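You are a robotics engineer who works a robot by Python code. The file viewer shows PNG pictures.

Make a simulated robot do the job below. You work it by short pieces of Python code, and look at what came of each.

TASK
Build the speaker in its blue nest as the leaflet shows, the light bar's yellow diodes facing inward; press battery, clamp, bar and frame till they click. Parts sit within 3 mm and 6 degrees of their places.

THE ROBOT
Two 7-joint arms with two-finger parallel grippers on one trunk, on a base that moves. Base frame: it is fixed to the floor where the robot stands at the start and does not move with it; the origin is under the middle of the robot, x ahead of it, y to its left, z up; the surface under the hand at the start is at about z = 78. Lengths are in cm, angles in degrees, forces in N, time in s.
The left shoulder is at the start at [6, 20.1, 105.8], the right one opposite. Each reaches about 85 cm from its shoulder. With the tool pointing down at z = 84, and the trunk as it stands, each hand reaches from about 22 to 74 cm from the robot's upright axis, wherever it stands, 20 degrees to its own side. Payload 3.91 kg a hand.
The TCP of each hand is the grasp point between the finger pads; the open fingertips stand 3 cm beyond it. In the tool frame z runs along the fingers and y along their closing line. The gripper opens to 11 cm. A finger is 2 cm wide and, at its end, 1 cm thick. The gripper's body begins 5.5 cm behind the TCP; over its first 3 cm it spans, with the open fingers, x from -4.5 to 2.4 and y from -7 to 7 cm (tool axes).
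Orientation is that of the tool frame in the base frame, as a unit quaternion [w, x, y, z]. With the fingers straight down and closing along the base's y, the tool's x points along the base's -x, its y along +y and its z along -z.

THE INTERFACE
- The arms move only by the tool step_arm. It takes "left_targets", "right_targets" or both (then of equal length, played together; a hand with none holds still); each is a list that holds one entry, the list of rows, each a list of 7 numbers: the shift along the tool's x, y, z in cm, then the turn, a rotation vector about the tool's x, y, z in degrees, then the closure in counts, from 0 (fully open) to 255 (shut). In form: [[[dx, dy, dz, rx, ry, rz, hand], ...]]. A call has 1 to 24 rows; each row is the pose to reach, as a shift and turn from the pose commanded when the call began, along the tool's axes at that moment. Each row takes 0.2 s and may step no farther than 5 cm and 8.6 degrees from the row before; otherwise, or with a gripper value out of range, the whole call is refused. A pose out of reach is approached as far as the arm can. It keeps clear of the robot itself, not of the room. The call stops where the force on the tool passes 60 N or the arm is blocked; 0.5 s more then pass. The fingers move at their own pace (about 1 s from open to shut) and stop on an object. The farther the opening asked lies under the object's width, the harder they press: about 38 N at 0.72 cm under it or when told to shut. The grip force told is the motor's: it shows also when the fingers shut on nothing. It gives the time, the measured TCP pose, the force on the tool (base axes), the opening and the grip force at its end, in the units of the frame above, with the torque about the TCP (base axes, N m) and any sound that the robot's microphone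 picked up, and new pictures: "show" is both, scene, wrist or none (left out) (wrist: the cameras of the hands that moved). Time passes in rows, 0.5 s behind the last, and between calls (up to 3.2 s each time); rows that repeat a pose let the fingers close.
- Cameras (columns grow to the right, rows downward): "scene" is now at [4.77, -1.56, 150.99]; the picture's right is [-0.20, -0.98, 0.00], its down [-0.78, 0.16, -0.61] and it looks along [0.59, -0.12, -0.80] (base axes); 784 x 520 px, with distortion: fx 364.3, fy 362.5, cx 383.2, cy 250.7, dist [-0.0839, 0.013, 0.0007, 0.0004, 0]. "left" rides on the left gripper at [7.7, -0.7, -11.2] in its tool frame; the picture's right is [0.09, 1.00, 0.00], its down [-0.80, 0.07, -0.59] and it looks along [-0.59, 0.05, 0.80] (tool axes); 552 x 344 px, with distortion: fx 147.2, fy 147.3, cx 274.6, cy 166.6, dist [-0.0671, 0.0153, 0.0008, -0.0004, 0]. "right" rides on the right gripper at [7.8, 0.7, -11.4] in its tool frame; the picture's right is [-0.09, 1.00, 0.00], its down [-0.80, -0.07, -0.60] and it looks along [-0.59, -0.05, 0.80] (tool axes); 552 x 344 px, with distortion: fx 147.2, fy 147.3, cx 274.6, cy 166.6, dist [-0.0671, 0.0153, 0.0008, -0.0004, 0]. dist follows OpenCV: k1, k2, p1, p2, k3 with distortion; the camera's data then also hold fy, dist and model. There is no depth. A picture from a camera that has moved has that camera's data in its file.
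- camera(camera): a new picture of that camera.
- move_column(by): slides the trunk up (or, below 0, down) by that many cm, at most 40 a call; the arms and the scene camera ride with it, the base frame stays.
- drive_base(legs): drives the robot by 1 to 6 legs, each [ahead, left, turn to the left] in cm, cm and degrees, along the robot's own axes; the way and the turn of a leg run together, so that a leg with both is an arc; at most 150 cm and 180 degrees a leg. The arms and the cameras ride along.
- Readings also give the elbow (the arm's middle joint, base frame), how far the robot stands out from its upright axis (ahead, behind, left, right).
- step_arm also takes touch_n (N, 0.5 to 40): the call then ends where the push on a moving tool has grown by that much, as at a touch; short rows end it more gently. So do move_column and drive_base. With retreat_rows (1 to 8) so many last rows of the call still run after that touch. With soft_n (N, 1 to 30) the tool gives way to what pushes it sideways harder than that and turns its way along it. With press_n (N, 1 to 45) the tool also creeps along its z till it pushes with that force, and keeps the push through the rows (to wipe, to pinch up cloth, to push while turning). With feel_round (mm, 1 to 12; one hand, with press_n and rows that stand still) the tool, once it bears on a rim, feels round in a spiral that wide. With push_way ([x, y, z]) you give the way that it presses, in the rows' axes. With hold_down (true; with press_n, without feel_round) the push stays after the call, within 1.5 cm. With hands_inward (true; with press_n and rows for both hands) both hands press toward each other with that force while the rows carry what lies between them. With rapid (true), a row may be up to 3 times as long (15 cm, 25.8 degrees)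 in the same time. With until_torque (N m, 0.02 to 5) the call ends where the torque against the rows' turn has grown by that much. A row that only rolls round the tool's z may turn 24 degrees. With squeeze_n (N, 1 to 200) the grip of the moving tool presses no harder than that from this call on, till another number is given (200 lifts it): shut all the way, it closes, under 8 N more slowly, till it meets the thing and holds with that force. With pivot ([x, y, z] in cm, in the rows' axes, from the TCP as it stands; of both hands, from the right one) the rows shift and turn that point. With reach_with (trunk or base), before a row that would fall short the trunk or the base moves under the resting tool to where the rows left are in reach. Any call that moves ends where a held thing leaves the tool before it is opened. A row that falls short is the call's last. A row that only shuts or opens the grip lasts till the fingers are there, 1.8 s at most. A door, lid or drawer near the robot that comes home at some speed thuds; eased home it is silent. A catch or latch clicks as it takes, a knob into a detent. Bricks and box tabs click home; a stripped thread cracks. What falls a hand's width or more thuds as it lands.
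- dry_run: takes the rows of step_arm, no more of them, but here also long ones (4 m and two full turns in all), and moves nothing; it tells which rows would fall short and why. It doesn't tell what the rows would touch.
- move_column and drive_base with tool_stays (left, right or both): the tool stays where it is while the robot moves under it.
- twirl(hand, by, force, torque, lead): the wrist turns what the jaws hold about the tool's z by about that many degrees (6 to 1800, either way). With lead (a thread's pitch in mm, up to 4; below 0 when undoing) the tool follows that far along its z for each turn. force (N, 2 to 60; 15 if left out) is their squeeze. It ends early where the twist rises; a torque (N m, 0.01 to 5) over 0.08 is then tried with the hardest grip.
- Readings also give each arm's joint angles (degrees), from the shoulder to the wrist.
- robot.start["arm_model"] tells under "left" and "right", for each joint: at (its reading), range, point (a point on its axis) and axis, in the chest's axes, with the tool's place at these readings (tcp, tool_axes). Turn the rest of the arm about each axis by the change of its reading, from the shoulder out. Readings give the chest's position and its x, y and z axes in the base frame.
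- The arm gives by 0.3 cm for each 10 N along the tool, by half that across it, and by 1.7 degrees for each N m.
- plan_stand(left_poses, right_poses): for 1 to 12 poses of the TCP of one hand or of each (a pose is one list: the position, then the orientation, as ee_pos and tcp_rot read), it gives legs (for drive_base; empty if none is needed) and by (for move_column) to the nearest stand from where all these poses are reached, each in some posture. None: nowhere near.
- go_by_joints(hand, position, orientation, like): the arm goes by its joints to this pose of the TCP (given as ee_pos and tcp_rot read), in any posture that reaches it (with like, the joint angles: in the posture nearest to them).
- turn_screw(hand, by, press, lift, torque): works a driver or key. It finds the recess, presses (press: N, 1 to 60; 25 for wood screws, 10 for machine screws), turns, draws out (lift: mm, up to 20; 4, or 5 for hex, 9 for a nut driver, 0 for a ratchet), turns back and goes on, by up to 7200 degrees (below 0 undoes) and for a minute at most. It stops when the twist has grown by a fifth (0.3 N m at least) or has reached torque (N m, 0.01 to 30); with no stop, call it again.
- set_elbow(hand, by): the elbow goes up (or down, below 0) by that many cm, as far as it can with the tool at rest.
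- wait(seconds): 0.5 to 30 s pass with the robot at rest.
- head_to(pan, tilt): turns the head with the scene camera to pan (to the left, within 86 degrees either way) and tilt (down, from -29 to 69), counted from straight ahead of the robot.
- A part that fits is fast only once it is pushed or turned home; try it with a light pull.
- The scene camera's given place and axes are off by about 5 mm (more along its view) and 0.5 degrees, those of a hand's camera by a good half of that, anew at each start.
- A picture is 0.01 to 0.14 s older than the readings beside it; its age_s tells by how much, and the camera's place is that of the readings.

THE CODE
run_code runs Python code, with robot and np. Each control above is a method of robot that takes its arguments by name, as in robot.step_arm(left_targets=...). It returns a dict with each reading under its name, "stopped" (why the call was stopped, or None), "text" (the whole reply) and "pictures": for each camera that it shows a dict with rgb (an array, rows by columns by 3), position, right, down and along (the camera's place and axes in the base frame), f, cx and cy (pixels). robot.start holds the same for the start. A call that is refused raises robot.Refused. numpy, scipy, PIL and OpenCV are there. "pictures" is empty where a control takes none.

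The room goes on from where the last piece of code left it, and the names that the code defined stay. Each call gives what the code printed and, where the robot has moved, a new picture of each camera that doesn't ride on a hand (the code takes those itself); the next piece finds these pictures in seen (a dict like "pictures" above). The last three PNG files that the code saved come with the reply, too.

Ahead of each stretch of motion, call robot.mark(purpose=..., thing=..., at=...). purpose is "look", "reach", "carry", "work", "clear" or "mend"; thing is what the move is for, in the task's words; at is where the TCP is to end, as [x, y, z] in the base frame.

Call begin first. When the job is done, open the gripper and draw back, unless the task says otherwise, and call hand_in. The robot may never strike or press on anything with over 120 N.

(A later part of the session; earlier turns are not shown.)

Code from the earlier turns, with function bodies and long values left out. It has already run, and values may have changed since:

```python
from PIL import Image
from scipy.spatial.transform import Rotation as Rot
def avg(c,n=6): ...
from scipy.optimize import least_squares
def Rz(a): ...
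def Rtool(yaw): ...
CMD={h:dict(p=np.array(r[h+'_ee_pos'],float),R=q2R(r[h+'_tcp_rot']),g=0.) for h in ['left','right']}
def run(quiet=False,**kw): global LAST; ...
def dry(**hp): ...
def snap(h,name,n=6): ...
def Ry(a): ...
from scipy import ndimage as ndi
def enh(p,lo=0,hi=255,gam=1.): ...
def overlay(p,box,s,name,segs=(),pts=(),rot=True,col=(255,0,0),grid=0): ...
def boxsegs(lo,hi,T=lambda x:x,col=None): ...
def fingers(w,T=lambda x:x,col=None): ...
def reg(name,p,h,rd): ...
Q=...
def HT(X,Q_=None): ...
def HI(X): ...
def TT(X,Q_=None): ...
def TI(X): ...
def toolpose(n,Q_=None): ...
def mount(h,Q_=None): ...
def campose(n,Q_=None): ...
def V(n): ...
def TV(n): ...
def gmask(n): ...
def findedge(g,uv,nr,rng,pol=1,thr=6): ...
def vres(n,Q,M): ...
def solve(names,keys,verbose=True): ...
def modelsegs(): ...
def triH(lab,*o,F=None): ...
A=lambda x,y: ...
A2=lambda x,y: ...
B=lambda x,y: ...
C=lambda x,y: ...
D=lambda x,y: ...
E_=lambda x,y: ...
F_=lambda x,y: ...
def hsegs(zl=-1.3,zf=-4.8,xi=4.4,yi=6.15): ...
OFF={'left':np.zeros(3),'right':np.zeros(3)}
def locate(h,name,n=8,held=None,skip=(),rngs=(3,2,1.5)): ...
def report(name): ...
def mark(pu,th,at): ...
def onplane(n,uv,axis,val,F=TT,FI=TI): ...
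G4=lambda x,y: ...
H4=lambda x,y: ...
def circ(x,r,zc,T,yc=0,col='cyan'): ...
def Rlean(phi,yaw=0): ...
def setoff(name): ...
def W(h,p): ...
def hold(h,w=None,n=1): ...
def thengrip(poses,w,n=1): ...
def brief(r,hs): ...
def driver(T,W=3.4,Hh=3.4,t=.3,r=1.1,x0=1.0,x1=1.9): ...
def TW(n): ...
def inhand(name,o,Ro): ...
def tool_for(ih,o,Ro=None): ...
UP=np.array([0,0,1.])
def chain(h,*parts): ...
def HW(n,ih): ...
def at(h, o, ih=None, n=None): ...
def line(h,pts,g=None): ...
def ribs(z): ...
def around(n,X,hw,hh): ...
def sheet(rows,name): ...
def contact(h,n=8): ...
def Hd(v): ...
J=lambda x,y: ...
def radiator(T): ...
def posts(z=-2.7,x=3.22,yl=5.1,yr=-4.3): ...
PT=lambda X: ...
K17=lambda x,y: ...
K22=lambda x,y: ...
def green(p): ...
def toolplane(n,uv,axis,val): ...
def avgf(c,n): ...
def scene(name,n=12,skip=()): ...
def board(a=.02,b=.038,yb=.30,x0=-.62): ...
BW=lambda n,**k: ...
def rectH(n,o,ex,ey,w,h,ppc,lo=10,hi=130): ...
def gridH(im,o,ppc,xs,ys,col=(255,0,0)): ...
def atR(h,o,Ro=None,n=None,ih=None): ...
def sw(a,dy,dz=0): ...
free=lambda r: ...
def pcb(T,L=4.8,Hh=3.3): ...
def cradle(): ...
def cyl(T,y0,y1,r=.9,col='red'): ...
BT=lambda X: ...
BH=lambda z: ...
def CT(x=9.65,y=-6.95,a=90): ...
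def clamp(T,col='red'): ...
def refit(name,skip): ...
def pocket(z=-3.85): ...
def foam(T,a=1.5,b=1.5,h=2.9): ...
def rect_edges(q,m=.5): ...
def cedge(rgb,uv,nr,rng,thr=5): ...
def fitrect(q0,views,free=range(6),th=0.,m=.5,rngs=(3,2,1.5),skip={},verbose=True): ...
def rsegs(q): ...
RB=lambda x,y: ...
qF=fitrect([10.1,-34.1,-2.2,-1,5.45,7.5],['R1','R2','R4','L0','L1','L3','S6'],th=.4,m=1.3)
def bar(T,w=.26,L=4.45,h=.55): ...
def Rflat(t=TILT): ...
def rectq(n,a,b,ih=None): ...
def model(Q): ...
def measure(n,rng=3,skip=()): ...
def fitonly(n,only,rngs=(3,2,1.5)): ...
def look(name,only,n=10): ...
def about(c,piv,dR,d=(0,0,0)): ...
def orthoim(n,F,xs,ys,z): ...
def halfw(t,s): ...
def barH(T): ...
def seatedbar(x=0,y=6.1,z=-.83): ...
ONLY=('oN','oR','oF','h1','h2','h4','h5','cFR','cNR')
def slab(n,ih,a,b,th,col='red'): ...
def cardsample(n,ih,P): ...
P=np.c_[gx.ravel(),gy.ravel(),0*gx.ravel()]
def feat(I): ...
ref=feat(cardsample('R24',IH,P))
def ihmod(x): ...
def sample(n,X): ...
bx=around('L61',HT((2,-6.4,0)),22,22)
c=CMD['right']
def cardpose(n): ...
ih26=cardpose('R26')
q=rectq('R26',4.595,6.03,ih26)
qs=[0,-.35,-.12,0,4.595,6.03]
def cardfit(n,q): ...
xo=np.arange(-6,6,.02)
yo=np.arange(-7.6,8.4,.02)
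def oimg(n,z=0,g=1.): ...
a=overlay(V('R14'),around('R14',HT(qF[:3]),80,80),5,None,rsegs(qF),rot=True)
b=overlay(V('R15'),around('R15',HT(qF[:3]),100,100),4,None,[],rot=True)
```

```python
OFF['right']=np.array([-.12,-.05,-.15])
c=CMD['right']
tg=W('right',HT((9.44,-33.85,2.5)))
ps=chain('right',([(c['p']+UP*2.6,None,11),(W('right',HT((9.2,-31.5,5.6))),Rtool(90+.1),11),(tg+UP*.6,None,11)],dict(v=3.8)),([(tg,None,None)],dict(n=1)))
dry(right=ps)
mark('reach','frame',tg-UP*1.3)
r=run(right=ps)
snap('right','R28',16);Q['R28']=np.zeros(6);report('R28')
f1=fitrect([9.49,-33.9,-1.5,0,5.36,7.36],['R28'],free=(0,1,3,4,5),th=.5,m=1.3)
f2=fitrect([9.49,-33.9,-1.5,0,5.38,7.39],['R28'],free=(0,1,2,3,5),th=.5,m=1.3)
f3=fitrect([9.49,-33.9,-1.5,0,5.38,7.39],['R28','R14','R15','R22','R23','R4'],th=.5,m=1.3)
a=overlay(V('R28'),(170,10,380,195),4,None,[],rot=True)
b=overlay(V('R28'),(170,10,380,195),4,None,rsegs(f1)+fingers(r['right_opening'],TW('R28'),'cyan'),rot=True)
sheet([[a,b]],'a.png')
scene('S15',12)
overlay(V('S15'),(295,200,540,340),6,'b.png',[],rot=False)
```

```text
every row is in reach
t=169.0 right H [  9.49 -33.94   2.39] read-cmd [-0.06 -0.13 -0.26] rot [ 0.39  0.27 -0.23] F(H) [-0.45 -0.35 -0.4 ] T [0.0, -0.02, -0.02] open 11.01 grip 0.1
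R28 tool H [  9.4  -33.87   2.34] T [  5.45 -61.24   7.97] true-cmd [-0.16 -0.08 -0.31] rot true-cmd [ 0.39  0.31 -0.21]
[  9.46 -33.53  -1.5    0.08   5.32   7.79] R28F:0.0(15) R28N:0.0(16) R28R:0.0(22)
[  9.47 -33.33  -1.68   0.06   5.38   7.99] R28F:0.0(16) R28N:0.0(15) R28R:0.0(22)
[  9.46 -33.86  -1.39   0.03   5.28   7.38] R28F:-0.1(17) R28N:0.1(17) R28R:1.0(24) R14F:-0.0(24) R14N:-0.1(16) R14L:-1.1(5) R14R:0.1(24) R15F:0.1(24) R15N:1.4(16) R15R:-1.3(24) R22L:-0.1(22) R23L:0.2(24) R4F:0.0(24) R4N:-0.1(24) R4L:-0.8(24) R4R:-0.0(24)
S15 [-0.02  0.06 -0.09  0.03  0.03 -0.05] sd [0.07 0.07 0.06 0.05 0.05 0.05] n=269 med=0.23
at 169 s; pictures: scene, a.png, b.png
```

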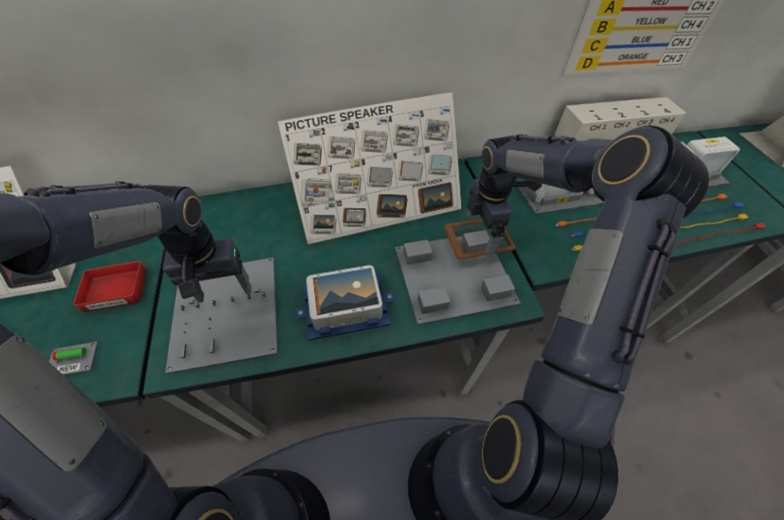

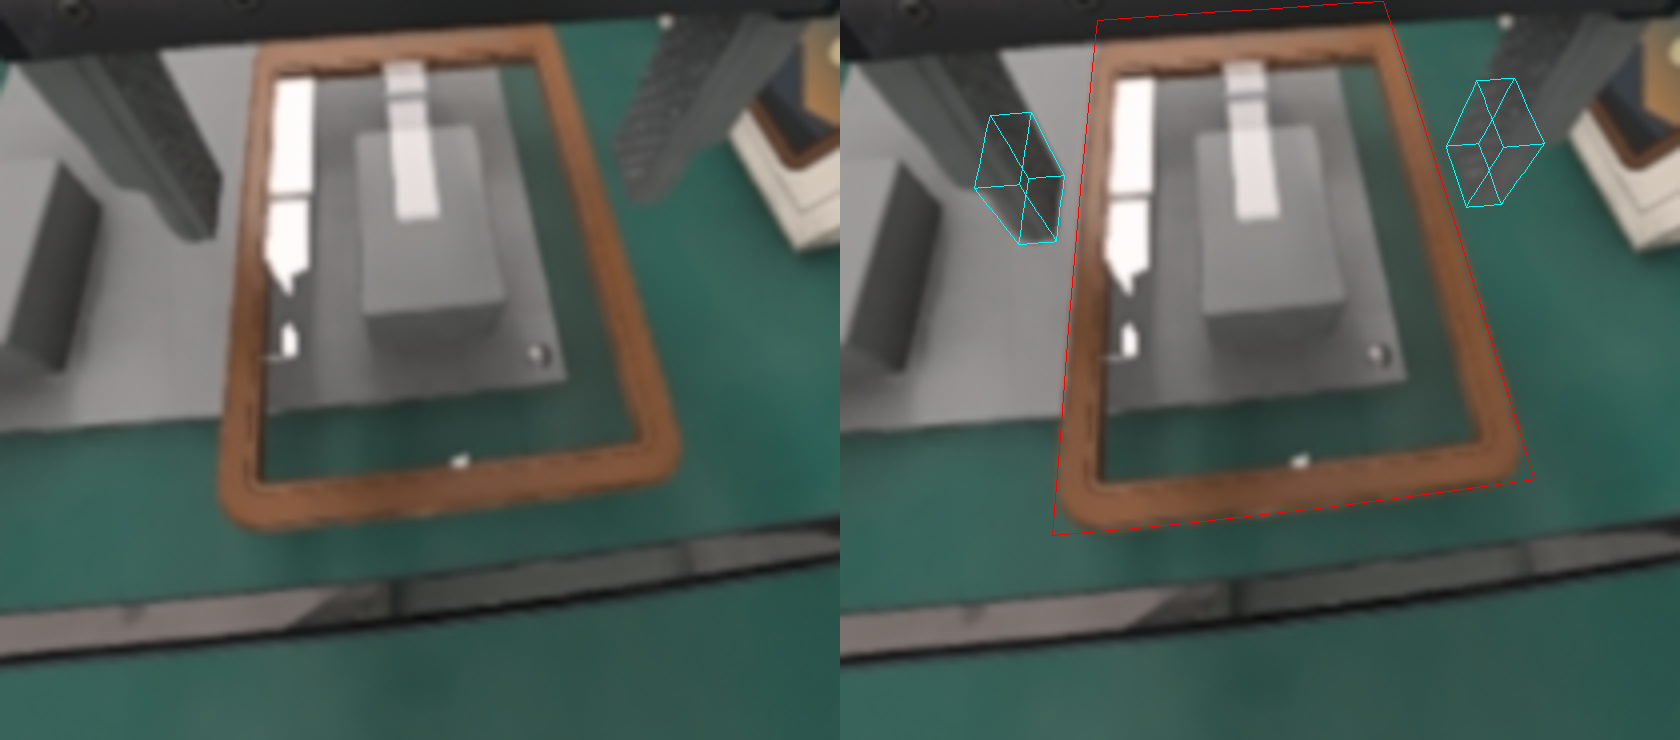

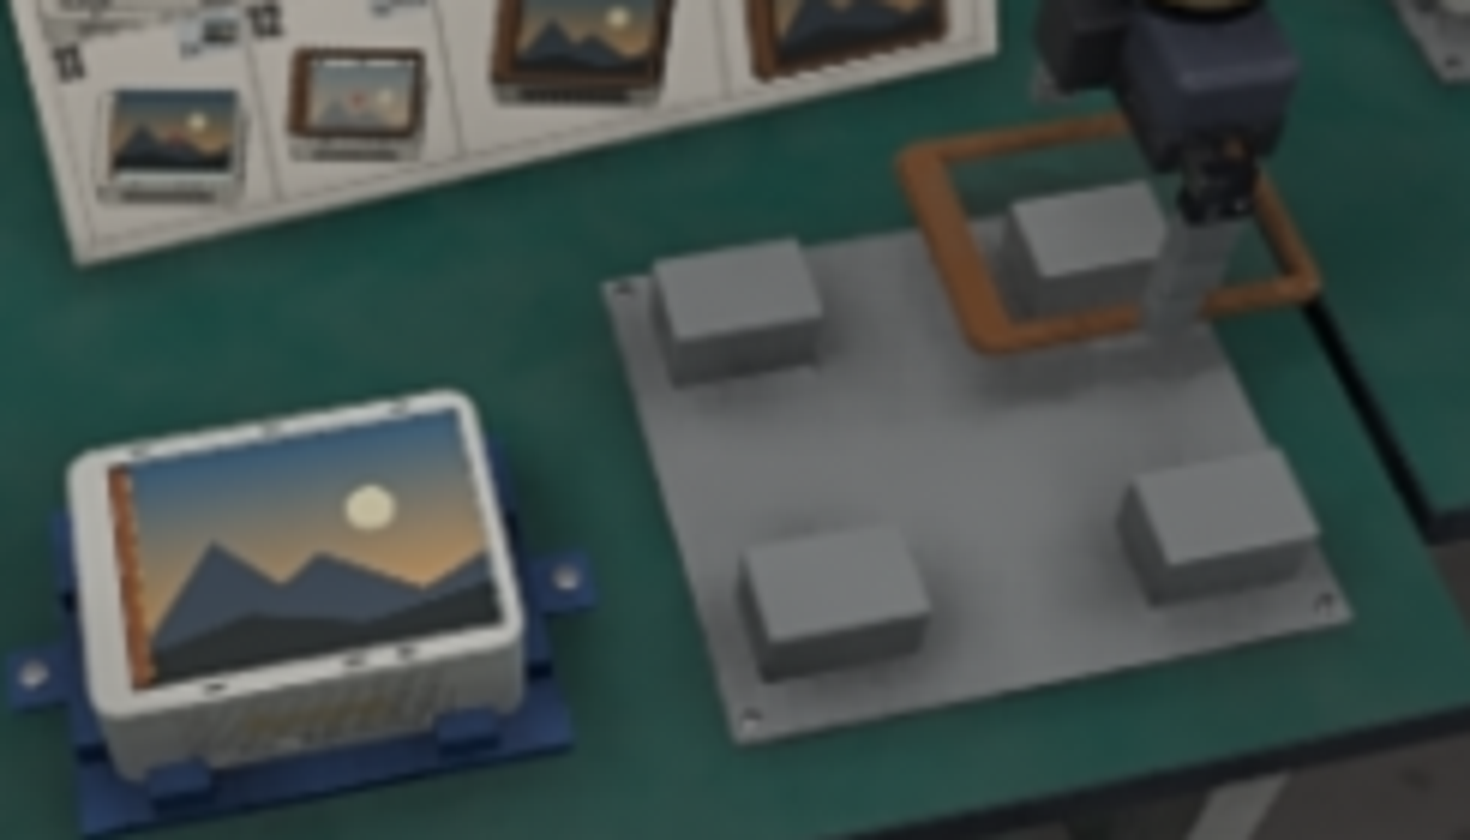

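```python
def rr(a,b,r,z):
    pts=[]
    for (sx,sy,a0) in [(1,1,0),(-1,1,90),(-1,-1,180),(1,-1,270)]:
        for t in np.radians(np.linspace(a0,a0+90,5)): pts.append((sx*(a-r)+r*np.cos(t),sy*(b-r)+r*np.sin(t),z))
    return np.array(pts+pts[:1])
FC=np.array([9.465,-33.93,0])
def fseg(zs=((-2.08,'cyan'),(-1.68,'red'))): return [(HT(rr(5.38,7.39,1.09,z)+FC),c) for z,c in zs]
ims=[]
for n,X,hw in [('R15',(4.3,-39,-1.8),26),('R23',(5.5,-27,-1.8),26),('R4',(4.5,-29,-1.8),20),('S15',(4.5,-29,-1.8),13)]:
    bx=around(n,HT(X),hw,hw)
    ims.append([overlay(V(n),bx,208/hw,None,[],rot=n[0]=='R'),overlay(V(n),bx,208/hw,None,fseg(),rot=n[0]=='R')])
sheet([[i[0] for i in ims],[i[1] for i in ims]],'a.png')
```

```text
at 169 s; pictures: a.png
```

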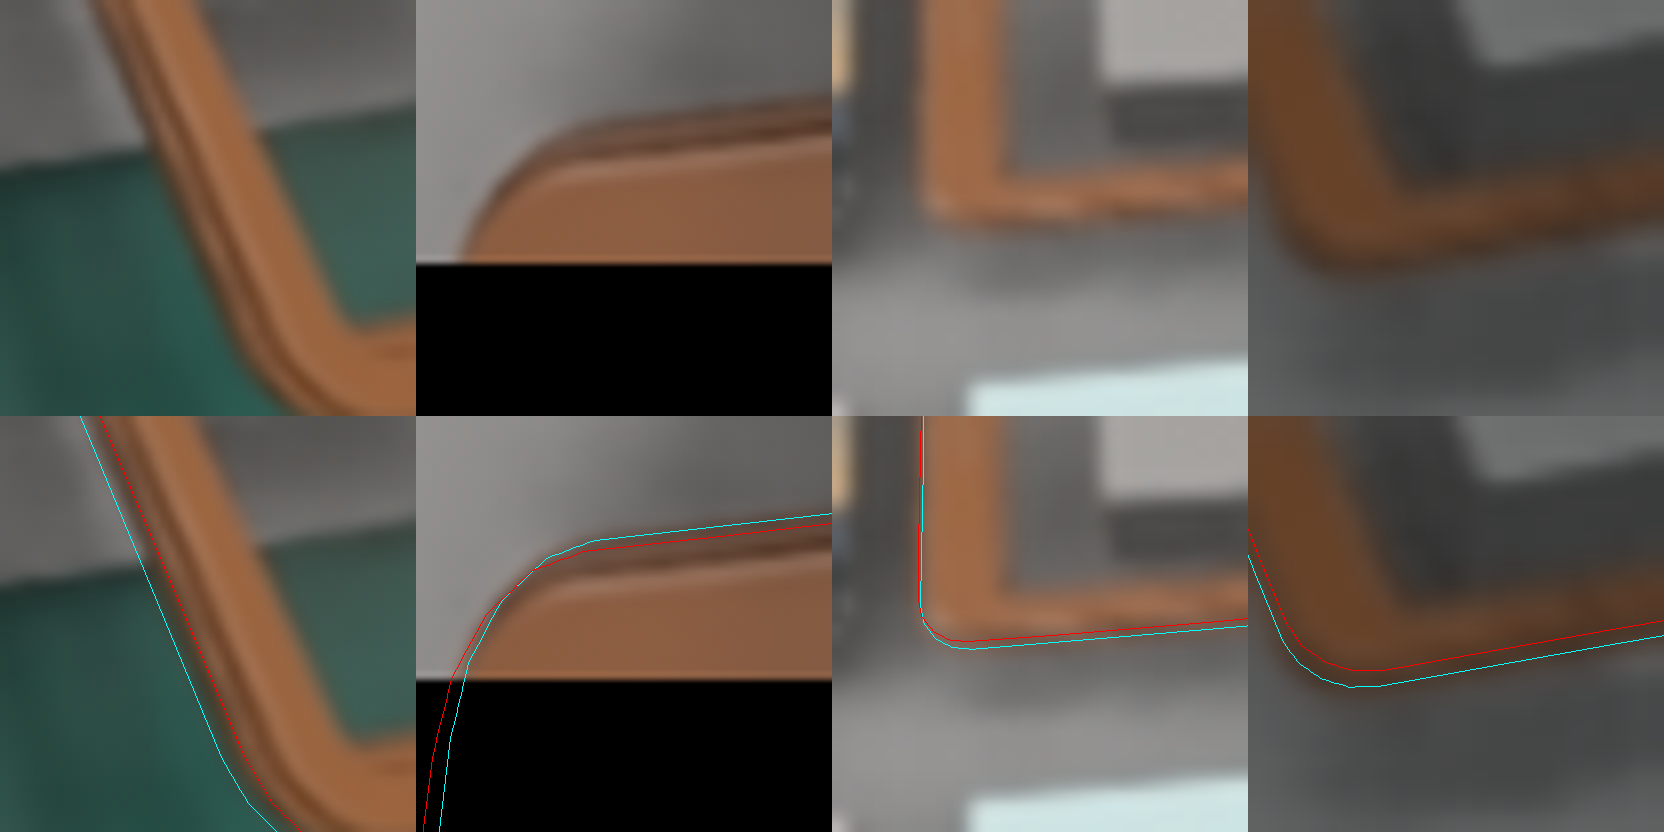

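```python
c=CMD['right']
r=run(right=line('right',[c['p']+Hd((0.01,0,-.35)),c['p']+Hd((0.01,0,-.62))]))
def framefit(n):
    snap('right',n,16);Q[n]=np.zeros(6);t,R=report(n)
    f=fitrect([9.47,-33.93,-1.68,0,5.38,7.39],[n],free=(0,1,2,3),th=.4,m=1.3);o=inhand(n,HT(f[:3]),Rz(Q['H'][3]+f[3]));print('in tool',o[0]);return f,o
f29,o=framefit('R29')
e=-(o[0][1]+.05)
if abs(e)<.07:
    c=CMD['right'];dz=o[0][2]-2.80
    r=run(right=line('right',[c['p']+Hd((e*.4,0,-dz/2)),c['p']+Hd((e*.4,0,-dz))]),touch_n=3)
    f30,o=framefit('R30');n='R30';f=f30
else: n='R29';f=f29
a=overlay(V(n),(170,10,380,195),4,None,[],rot=True)
b=overlay(V(n),(170,10,380,195),4,None,rsegs(f)+fingers(r['right_opening'],TW(n),'cyan'),rot=True)
sheet([[a,b]],'a.png')
```

```text
t=169.8 right H [  9.47 -33.73   1.77] read-cmd [-0.12  0.07 -0.26] rot [ 0.39  0.27 -0.23] F(H) [ 0.1  -0.01  0.6 ] T [0.01, 0.05, -0.01] open 11.01 grip 0.0
R29 tool H [  9.41 -33.75   1.7 ] T [  5.46 -61.12   7.33] true-cmd [-0.17  0.04 -0.33] rot true-cmd [ 0.36  0.34 -0.19]
[  9.48 -33.89  -1.68   0.08   5.38   7.39] R29F:0.0(15) R29N:0.0(17) R29R:0.0(24)
in tool [ 0.16 -0.08  3.39]
t=170.6 right H [  9.5  -33.66   1.14] read-cmd [-0.11  0.15 -0.31] rot [ 0.39  0.27 -0.23] F(H) [-0.76 -0.41  0.4 ] T [0.02, -0.01, 0.0] open 11.01 grip 0.0
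R30 tool H [  9.45 -33.67   1.12] T [  5.49 -61.03   6.75] true-cmd [-0.16  0.13 -0.32] rot true-cmd [ 0.39  0.33 -0.2 ]
[  9.53 -33.79  -1.68   0.05   5.38   7.39] R30F:0.0(14) R30N:0.0(15) R30R:-0.0(21)
in tool [ 0.15 -0.09  2.81]
at 171 s; pictures: scene, a.png
```

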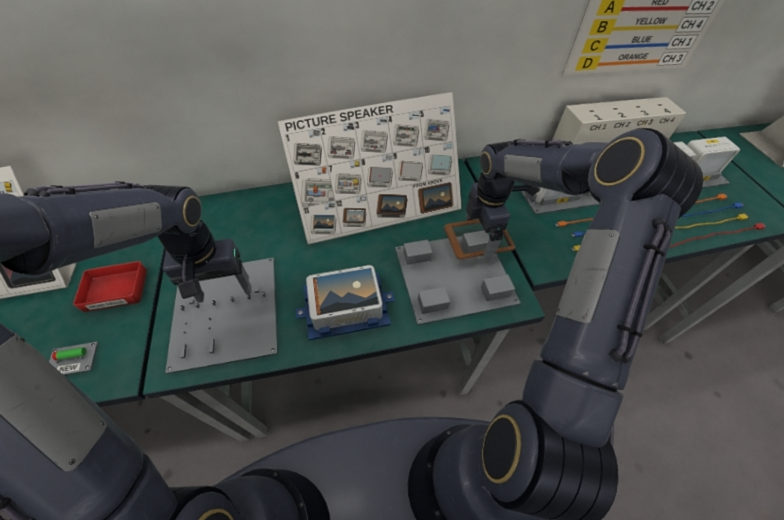

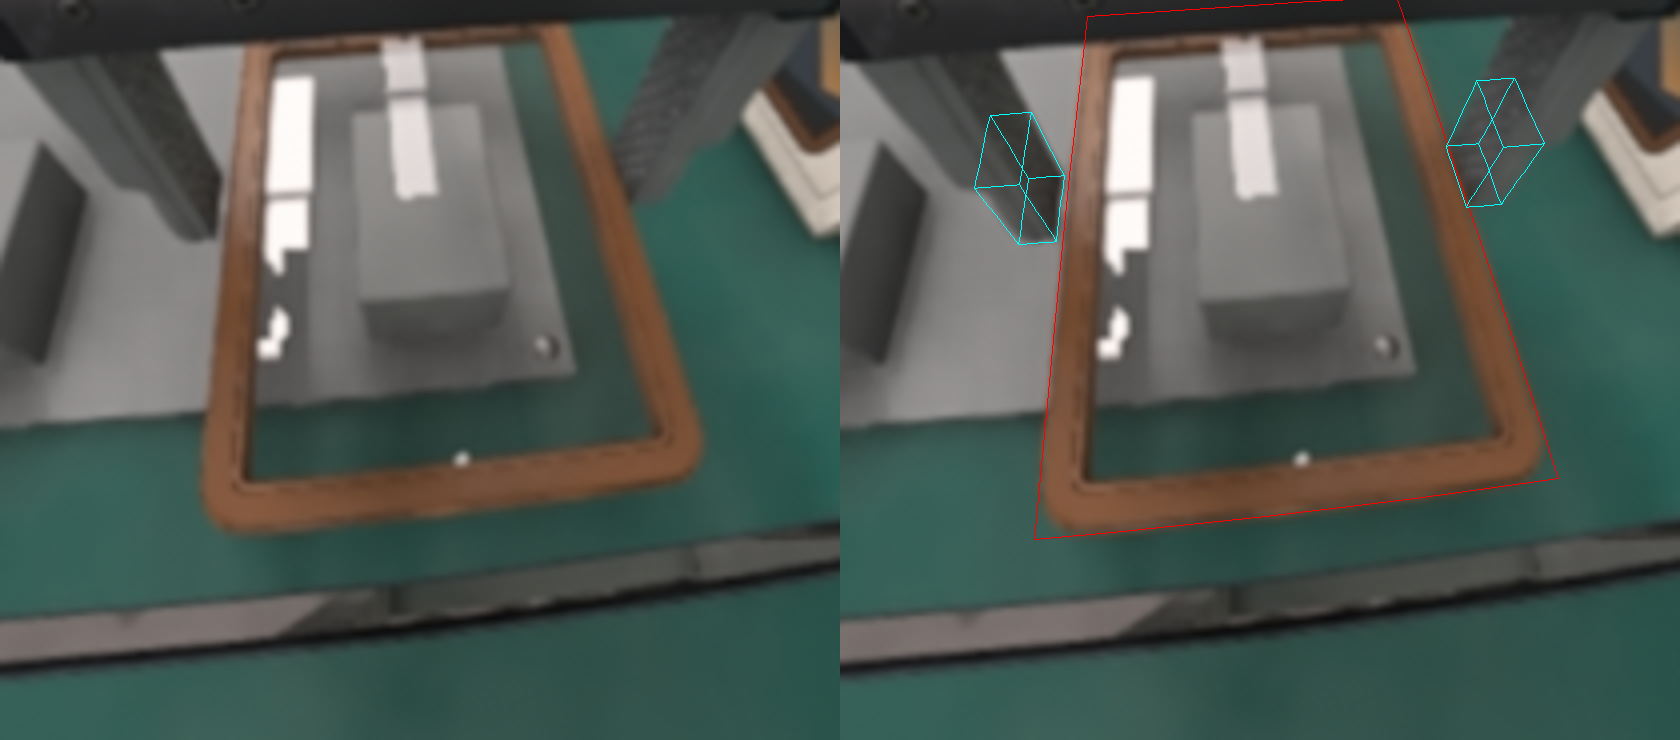

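```python
r=run(right=hold('right',0,1),squeeze_n=32)
f31,o=framefit('R31')
a=overlay(V('R31'),(170,10,380,195),4,None,[],rot=True)
b=overlay(V('R31'),(170,10,380,195),4,None,rsegs(f31)+fingers(r['right_opening'],TW('R31'),'cyan'),rot=True)
sheet([[a,b]],'a.png')
```

```text
t=171.1 right H [  9.49 -33.64   1.18] read-cmd [-0.12  0.16 -0.27] rot [ 0.29  0.51 -0.23] F(H) [ 0.09 -0.92 -0.5 ] T [0.01, -0.03, 0.05] open 10.73 grip 19.6
  !! None ['left_mean force: [-0.07, 0.22, -0.15]', 'right_mean force: [-0.4, -0.25, 0.18]']
R31 tool H [  9.46 -33.66   1.13] T [  5.5  -61.02   6.76] true-cmd [-0.15  0.14 -0.31] rot true-cmd [ 0.34  0.49 -0.23]
[  9.48 -33.85  -1.66   0.03   5.38   7.39] R31F:0.0(14) R31N:0.0(14) R31R:0.0(24)
in tool [ 0.21 -0.04  2.79]
at 171 s; pictures: scene, a.png
```

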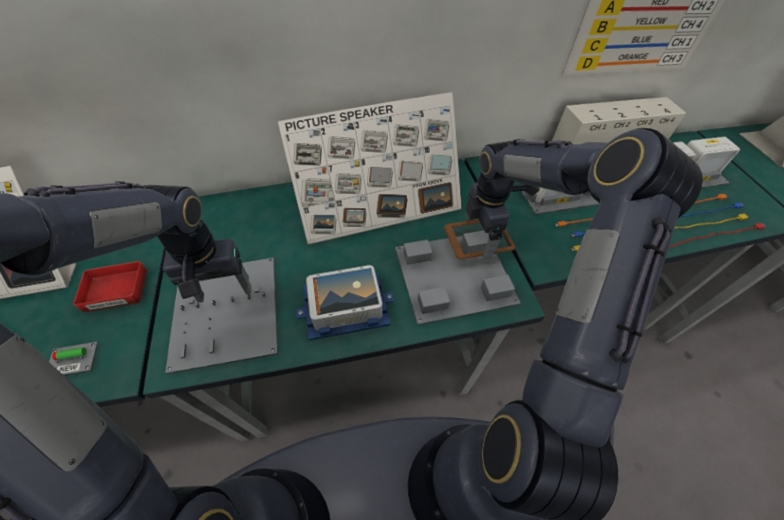

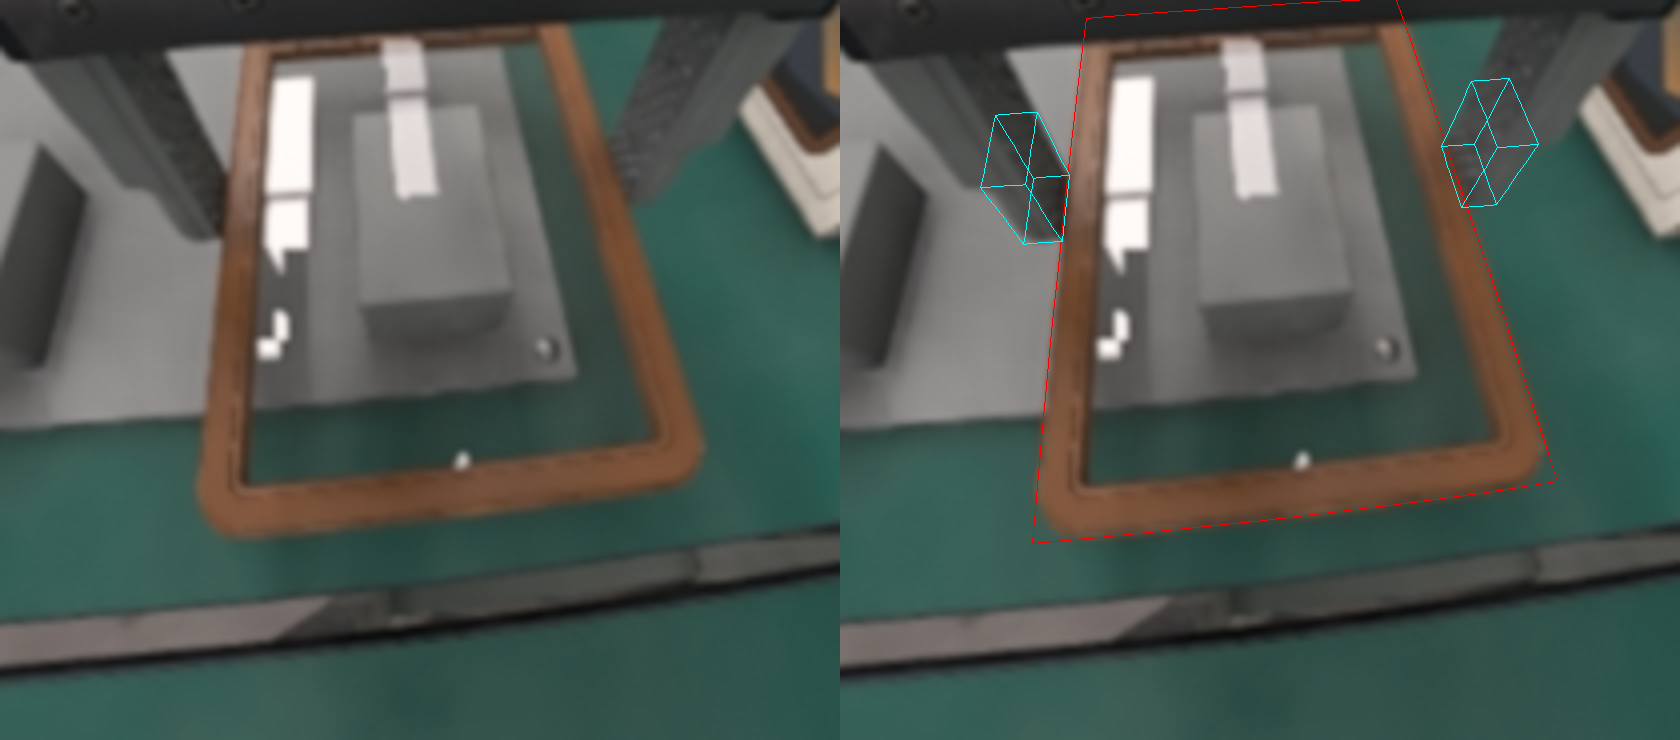

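```python
IH=o;IHf=o
tp=atR('right',(-0.02,.34,1.15),Rflat(.2)@Ry(.35),'R31')
c=CMD['right']
ps=chain('right',([(c['p']+UP*4.2,None,None),(tp[0]+Hd((.8,-3,1.7)),tp[1],None),(tp[0]+UP*.5,None,None)],dict(v=3.1)),([(tp[0],None,None)],dict(n=1)))
dry(right=ps)
mark('carry','frame',tp[0]-UP*.9)
r=run(right=ps)
snap('right','R32',16);Q['R32']=np.zeros(6);report('R32')
# pose from the picture's print, seen through the pane
g2x,g2y=np.meshgrid(np.arange(-3.6,3.61,.06),np.arange(-5.2,4.6,.06),indexing='ij');P2=HT(np.c_[g2x.ravel(),g2y.ravel(),-.07+0*g2x.ravel()])
def feat2(I):
    s=(I[:,0]-I[:,2]).reshape(g2x.shape);s=s-ndi.gaussian_filter(s,6);return (s/s.std()).ravel()
ref2=feat2(sample('R27',P2))
def printpose(n):
    def f(x):
        Q[n]=x;return np.r_[feat2(sample(n,P2))-ref2,x[3:]*60]
    s=least_squares(f,np.array([-.1,.05,-.08,0,0,0]),x_scale=[.1,.1,.1,.3,.3,.3],loss='soft_l1',f_scale=.5,max_nfev=25);Q[n]=s.x;print(s.x);return report(n)
def printpose(n):
    def f(x):
        Q[n]=np.r_[x,0,0,0];return feat2(sample(n,P2))-ref2
    s=least_squares(f,np.array([-.1,.05,-.08]),x_scale=.1,loss='cauchy',f_scale=.4,max_nfev=25);Q[n]=np.r_[s.x,0,0,0];print(s.x);return report(n)
printpose('R32')
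q=rectq('R32',5.38,7.39);print(q)
def fheld(n): return [(HW(n,IH)(rr(5.38,7.39,1.09,z)),c) for z,c in ((-.42,'yellow'),(0,'red'))]
rim=[(HT(rr(5.38,7.39,1.09,0)+[0,.4,0]),'cyan')]
a=overlay(V('R32'),(170,10,380,195),4,None,[],rot=True)
b=overlay(V('R32'),(170,10,380,195),4,None,fheld('R32')+rim,rot=True)
sheet([[a,b]],'a.png')
snap('left','L64',12);Q['L64']=Q['L56'].copy()
a=overlay(V('L64'),around('L64',HT((0,0,0)),80,52),5,None,[],rot=True)
b=overlay(V('L64'),around('L64',HT((0,0,0)),80,52),5,None,fheld('R32')+rim,rot=True)
p=avg('scene',12);reg('S16',p,'scene',{});Q['S16']=Q['S15'].copy()
a2=overlay(V('S16'),(295,250,395,335),8,None,[],rot=False)
b2=overlay(V('S16'),(295,250,395,335),8,None,fheld('R32')+rim,rot=False)
sheet([[a,b],[a2,b2]],'b.png')
```

```text
every row is in reach
t=175.1 right H [0.14 0.61 4.24] read-cmd [ 0.01  0.25 -0.02] rot [ 0.21  0.22 -0.2 ] F(H) [-0.31 -0.06 -0.9 ] T [0.02, 0.02, -0.01] open 10.67 grip 29.5
R32 tool H [0.04 0.62 4.25] T [ -3.92 -26.75   9.87] true-cmd [-0.09  0.25 -0.01] rot true-cmd [ 0.15  0.16 -0.16]
[-0.03 -0.05 -0.11]
R32 tool H [0.01 0.57 4.14] T [ -3.95 -26.8    9.76] true-cmd [-0.12  0.19 -0.12] rot true-cmd [ 0.15  0.16 -0.16]
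[ 0.03  0.38  1.34  0.07  5.38  7.39 -0.02  0.05]
at 175 s; pictures: scene, a.png, b.png
```

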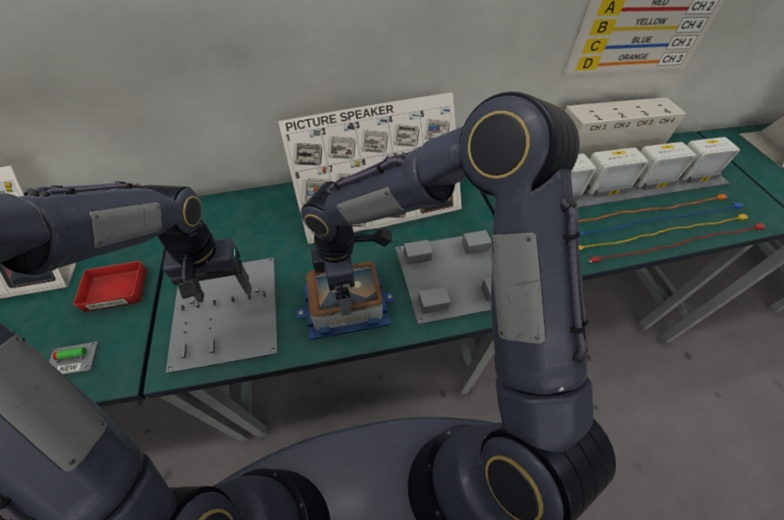

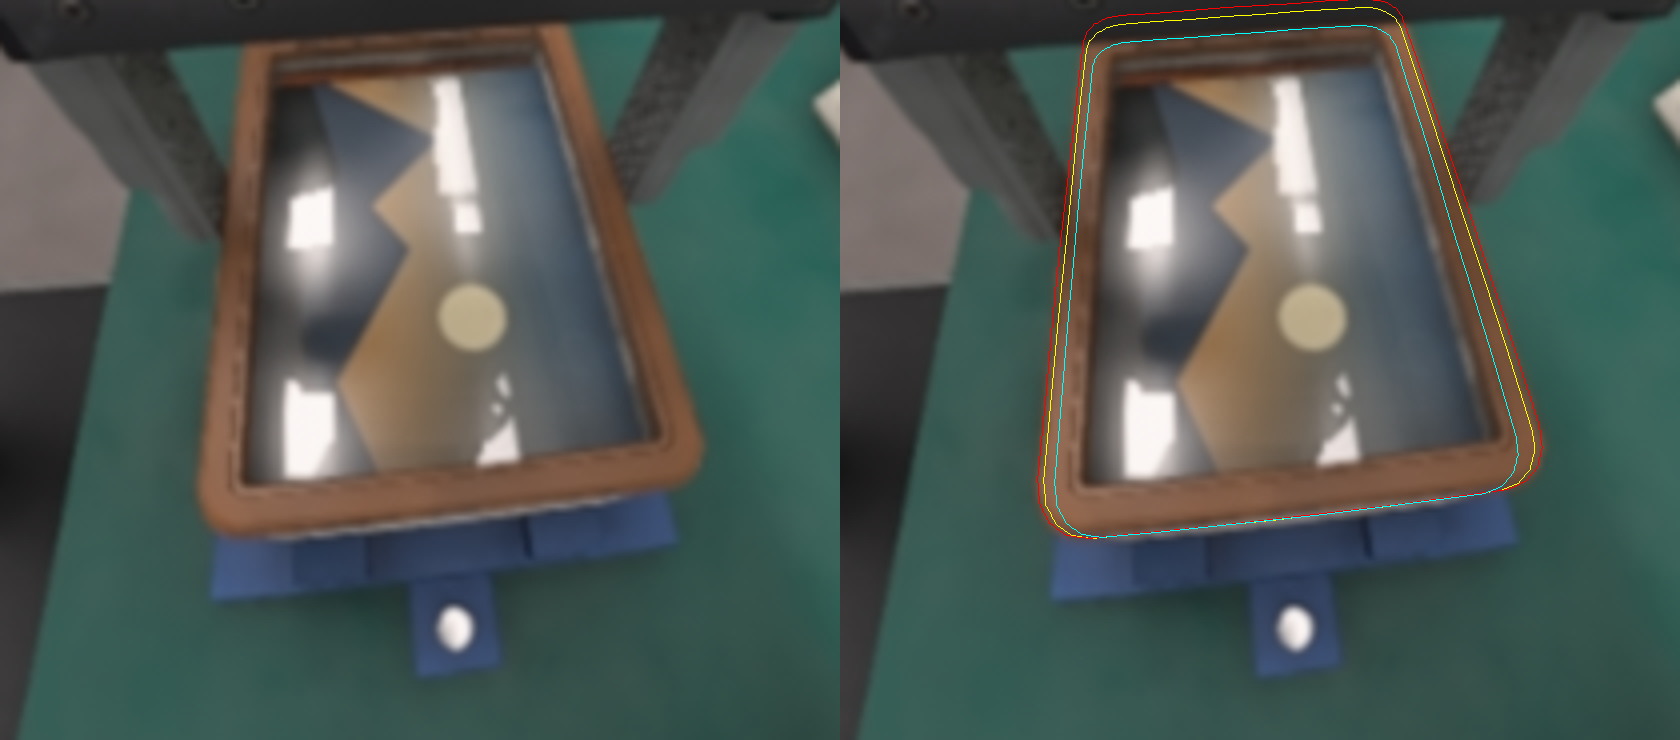

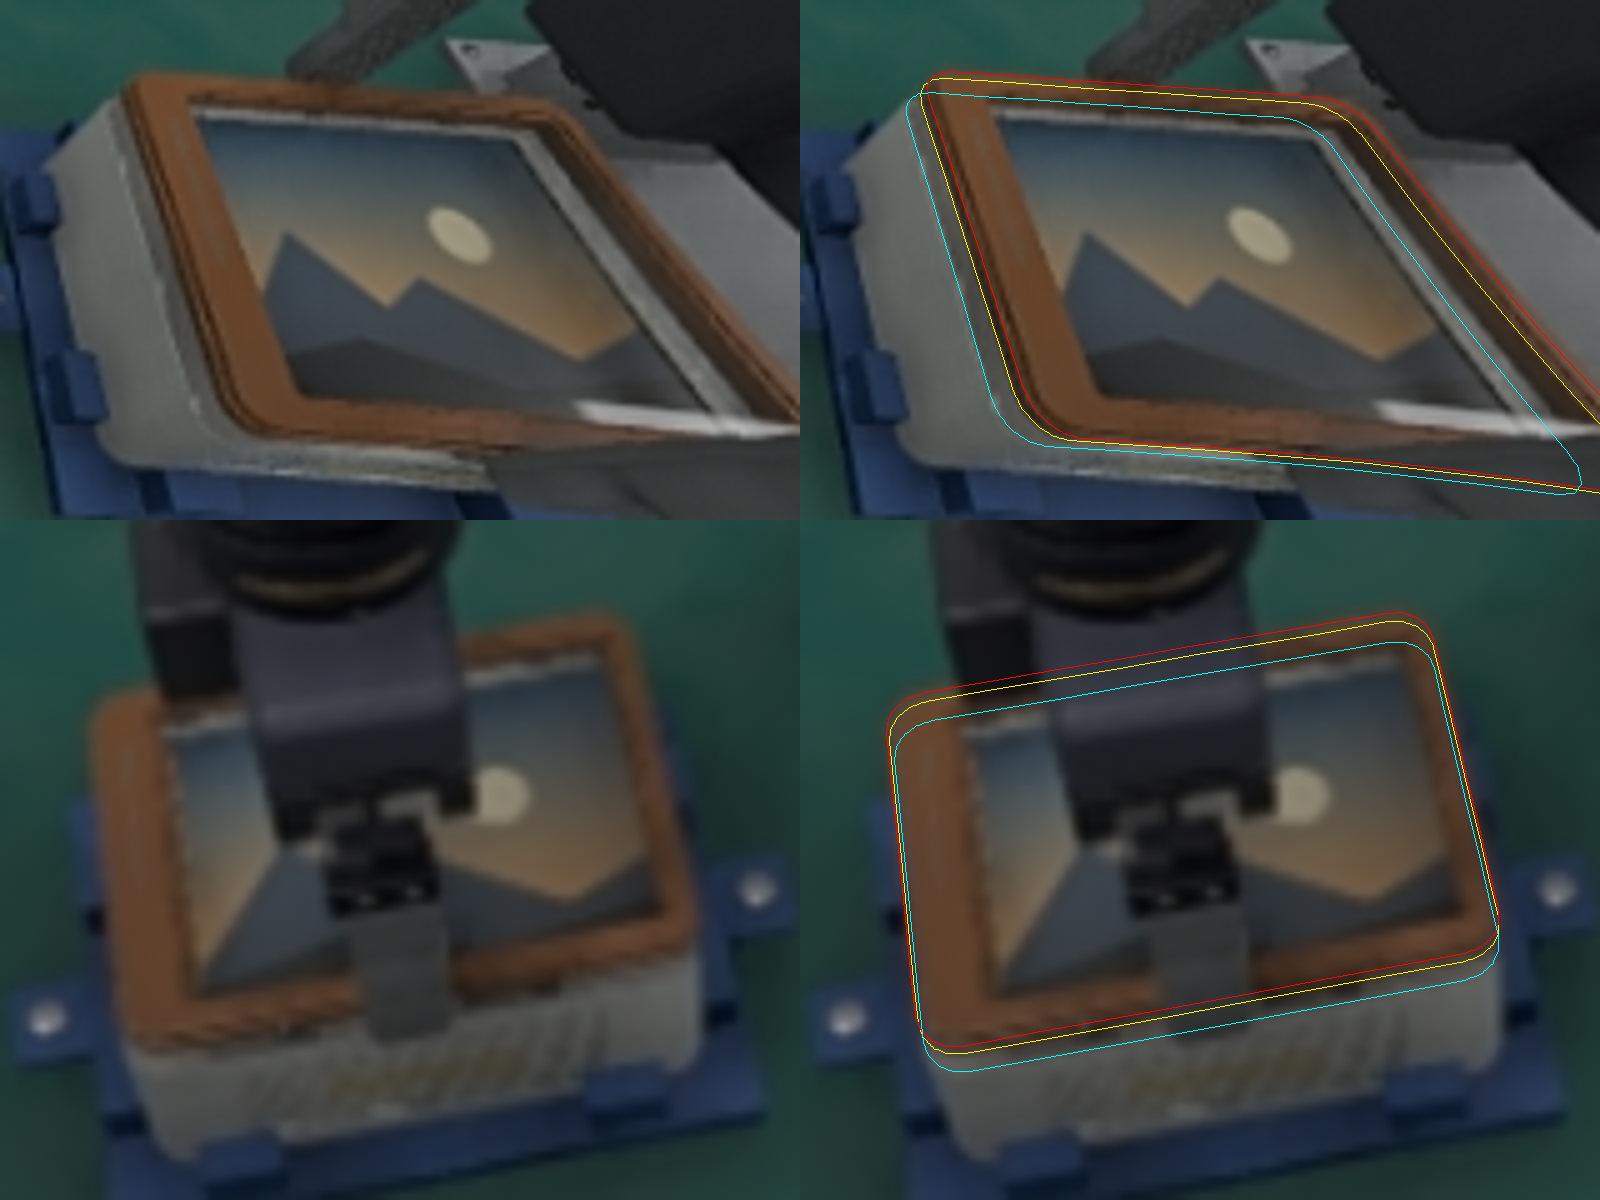

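```python
c=CMD['right']
r=run(right=line('right',[c['p']+Hd((0,0,-z)) for z in (.3,.55,.72)]),touch_n=6)
snap('right','R33',10);Q['R33']=np.zeros(6);printpose('R33');q=rectq('R33',5.38,7.39);print(q)
if abs(q[0])<.12 and abs(q[1]-.4)<.14:
    c=CMD['right']
    mark('work','frame',c['p']-UP*.25)
    r=run(right=line('right',[c['p']+Hd((0,0,-z)) for z in np.arange(.16,1.7,.16)]),touch_n=26)
    snap('right','R34',16);Q['R34']=np.zeros(6);printpose('R34');q=rectq('R34',5.38,7.39);print(q);n='R34'
    fitrect(q[:6],[n],free=(0,1,2,3),th=.4,m=1.3)
else: n='R33'
a=overlay(V(n),(170,10,380,195),4,None,[],rot=True)
b=overlay(V(n),(170,10,380,195),4,None,fheld(n)+rim,rot=True)
sheet([[a,b]],'a.png')
snap('left','L65',12);Q['L65']=Q['L56'].copy()
a=overlay(V('L65'),around('L65',HT((0,0,0)),80,52),5,None,[],rot=True)
b=overlay(V('L65'),around('L65',HT((0,0,0)),80,52),5,None,rim,rot=True)
p=avg('scene',12);reg('S17',p,'scene',{});Q['S17']=Q['S15'].copy()
a2=overlay(V('S17'),(295,250,395,335),8,None,[],rot=False)
b2=overlay(V('S17'),(295,250,395,335),8,None,rim,rot=False)
sheet([[a,b],[a2,b2]],'b.png')
```

```text
t=176.3 right H [0.25 0.45 3.78] read-cmd [0.14 0.1  0.24] rot [ 0.21  0.22 -0.2 ] F(H) [-0.04 -0.3  -0.5 ] T [0.0, 0.02, 0.0] open 10.67 grip 29.8
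  !! stopped in row 3 (right hand): the force on the tool changed by as much as was asked; the commanded pose now lies on the row's line, as far along as the tool got ["stopped in row 3 (right hand): the force on the tool changed by as much as was asked; the commanded pose now lies on the row's line, as far along as the tool got"]
[-0.11 -0.01 -0.05]
R33 tool H [0.05 0.49 3.58] T [ -3.91 -26.88   9.2 ] true-cmd [-0.21  0.02 -0.2 ] rot true-cmd [ 0.16  0.22 -0.18]
[ 0.06  0.3   0.78  0.05  5.38  7.39 -0.    0.11]
t=178.9 right H [0.16 0.48 3.27] read-cmd [-0.1   0.02  1.09] rot [ 0.3   0.14 -0.2 ] F(H) [-3.54  1.55  1.8 ] T [0.1, -0.05, 0.0] open 10.67 grip 29.7
  !! stopped in row 10 (right hand): the force on the tool changed by as much as was asked; the commanded pose now lies on the row's line, as far along as the tool got ['heard: snap', "stopped in row 10 (right hand): the force on the tool changed by as much as was asked; the commanded pose now lies on the row's line, as far along as the tool got"]
[-0.13  0.07 -0.04]
R34 tool H [-0.04  0.61  3.21] T [ -4.   -26.76   8.83] true-cmd [-0.21  0.11 -0.06] rot true-cmd [ 0.3   0.17 -0.19]
[-0.02  0.42  0.41  0.03  5.38  7.39  0.12  0.04]
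[-0.    0.31  0.35  0.08  5.38  7.39] R34F:0.0(14) R34N:0.1(13) R34R:0.0(24)
at 179 s; pictures: scene, a.png, b.png
```

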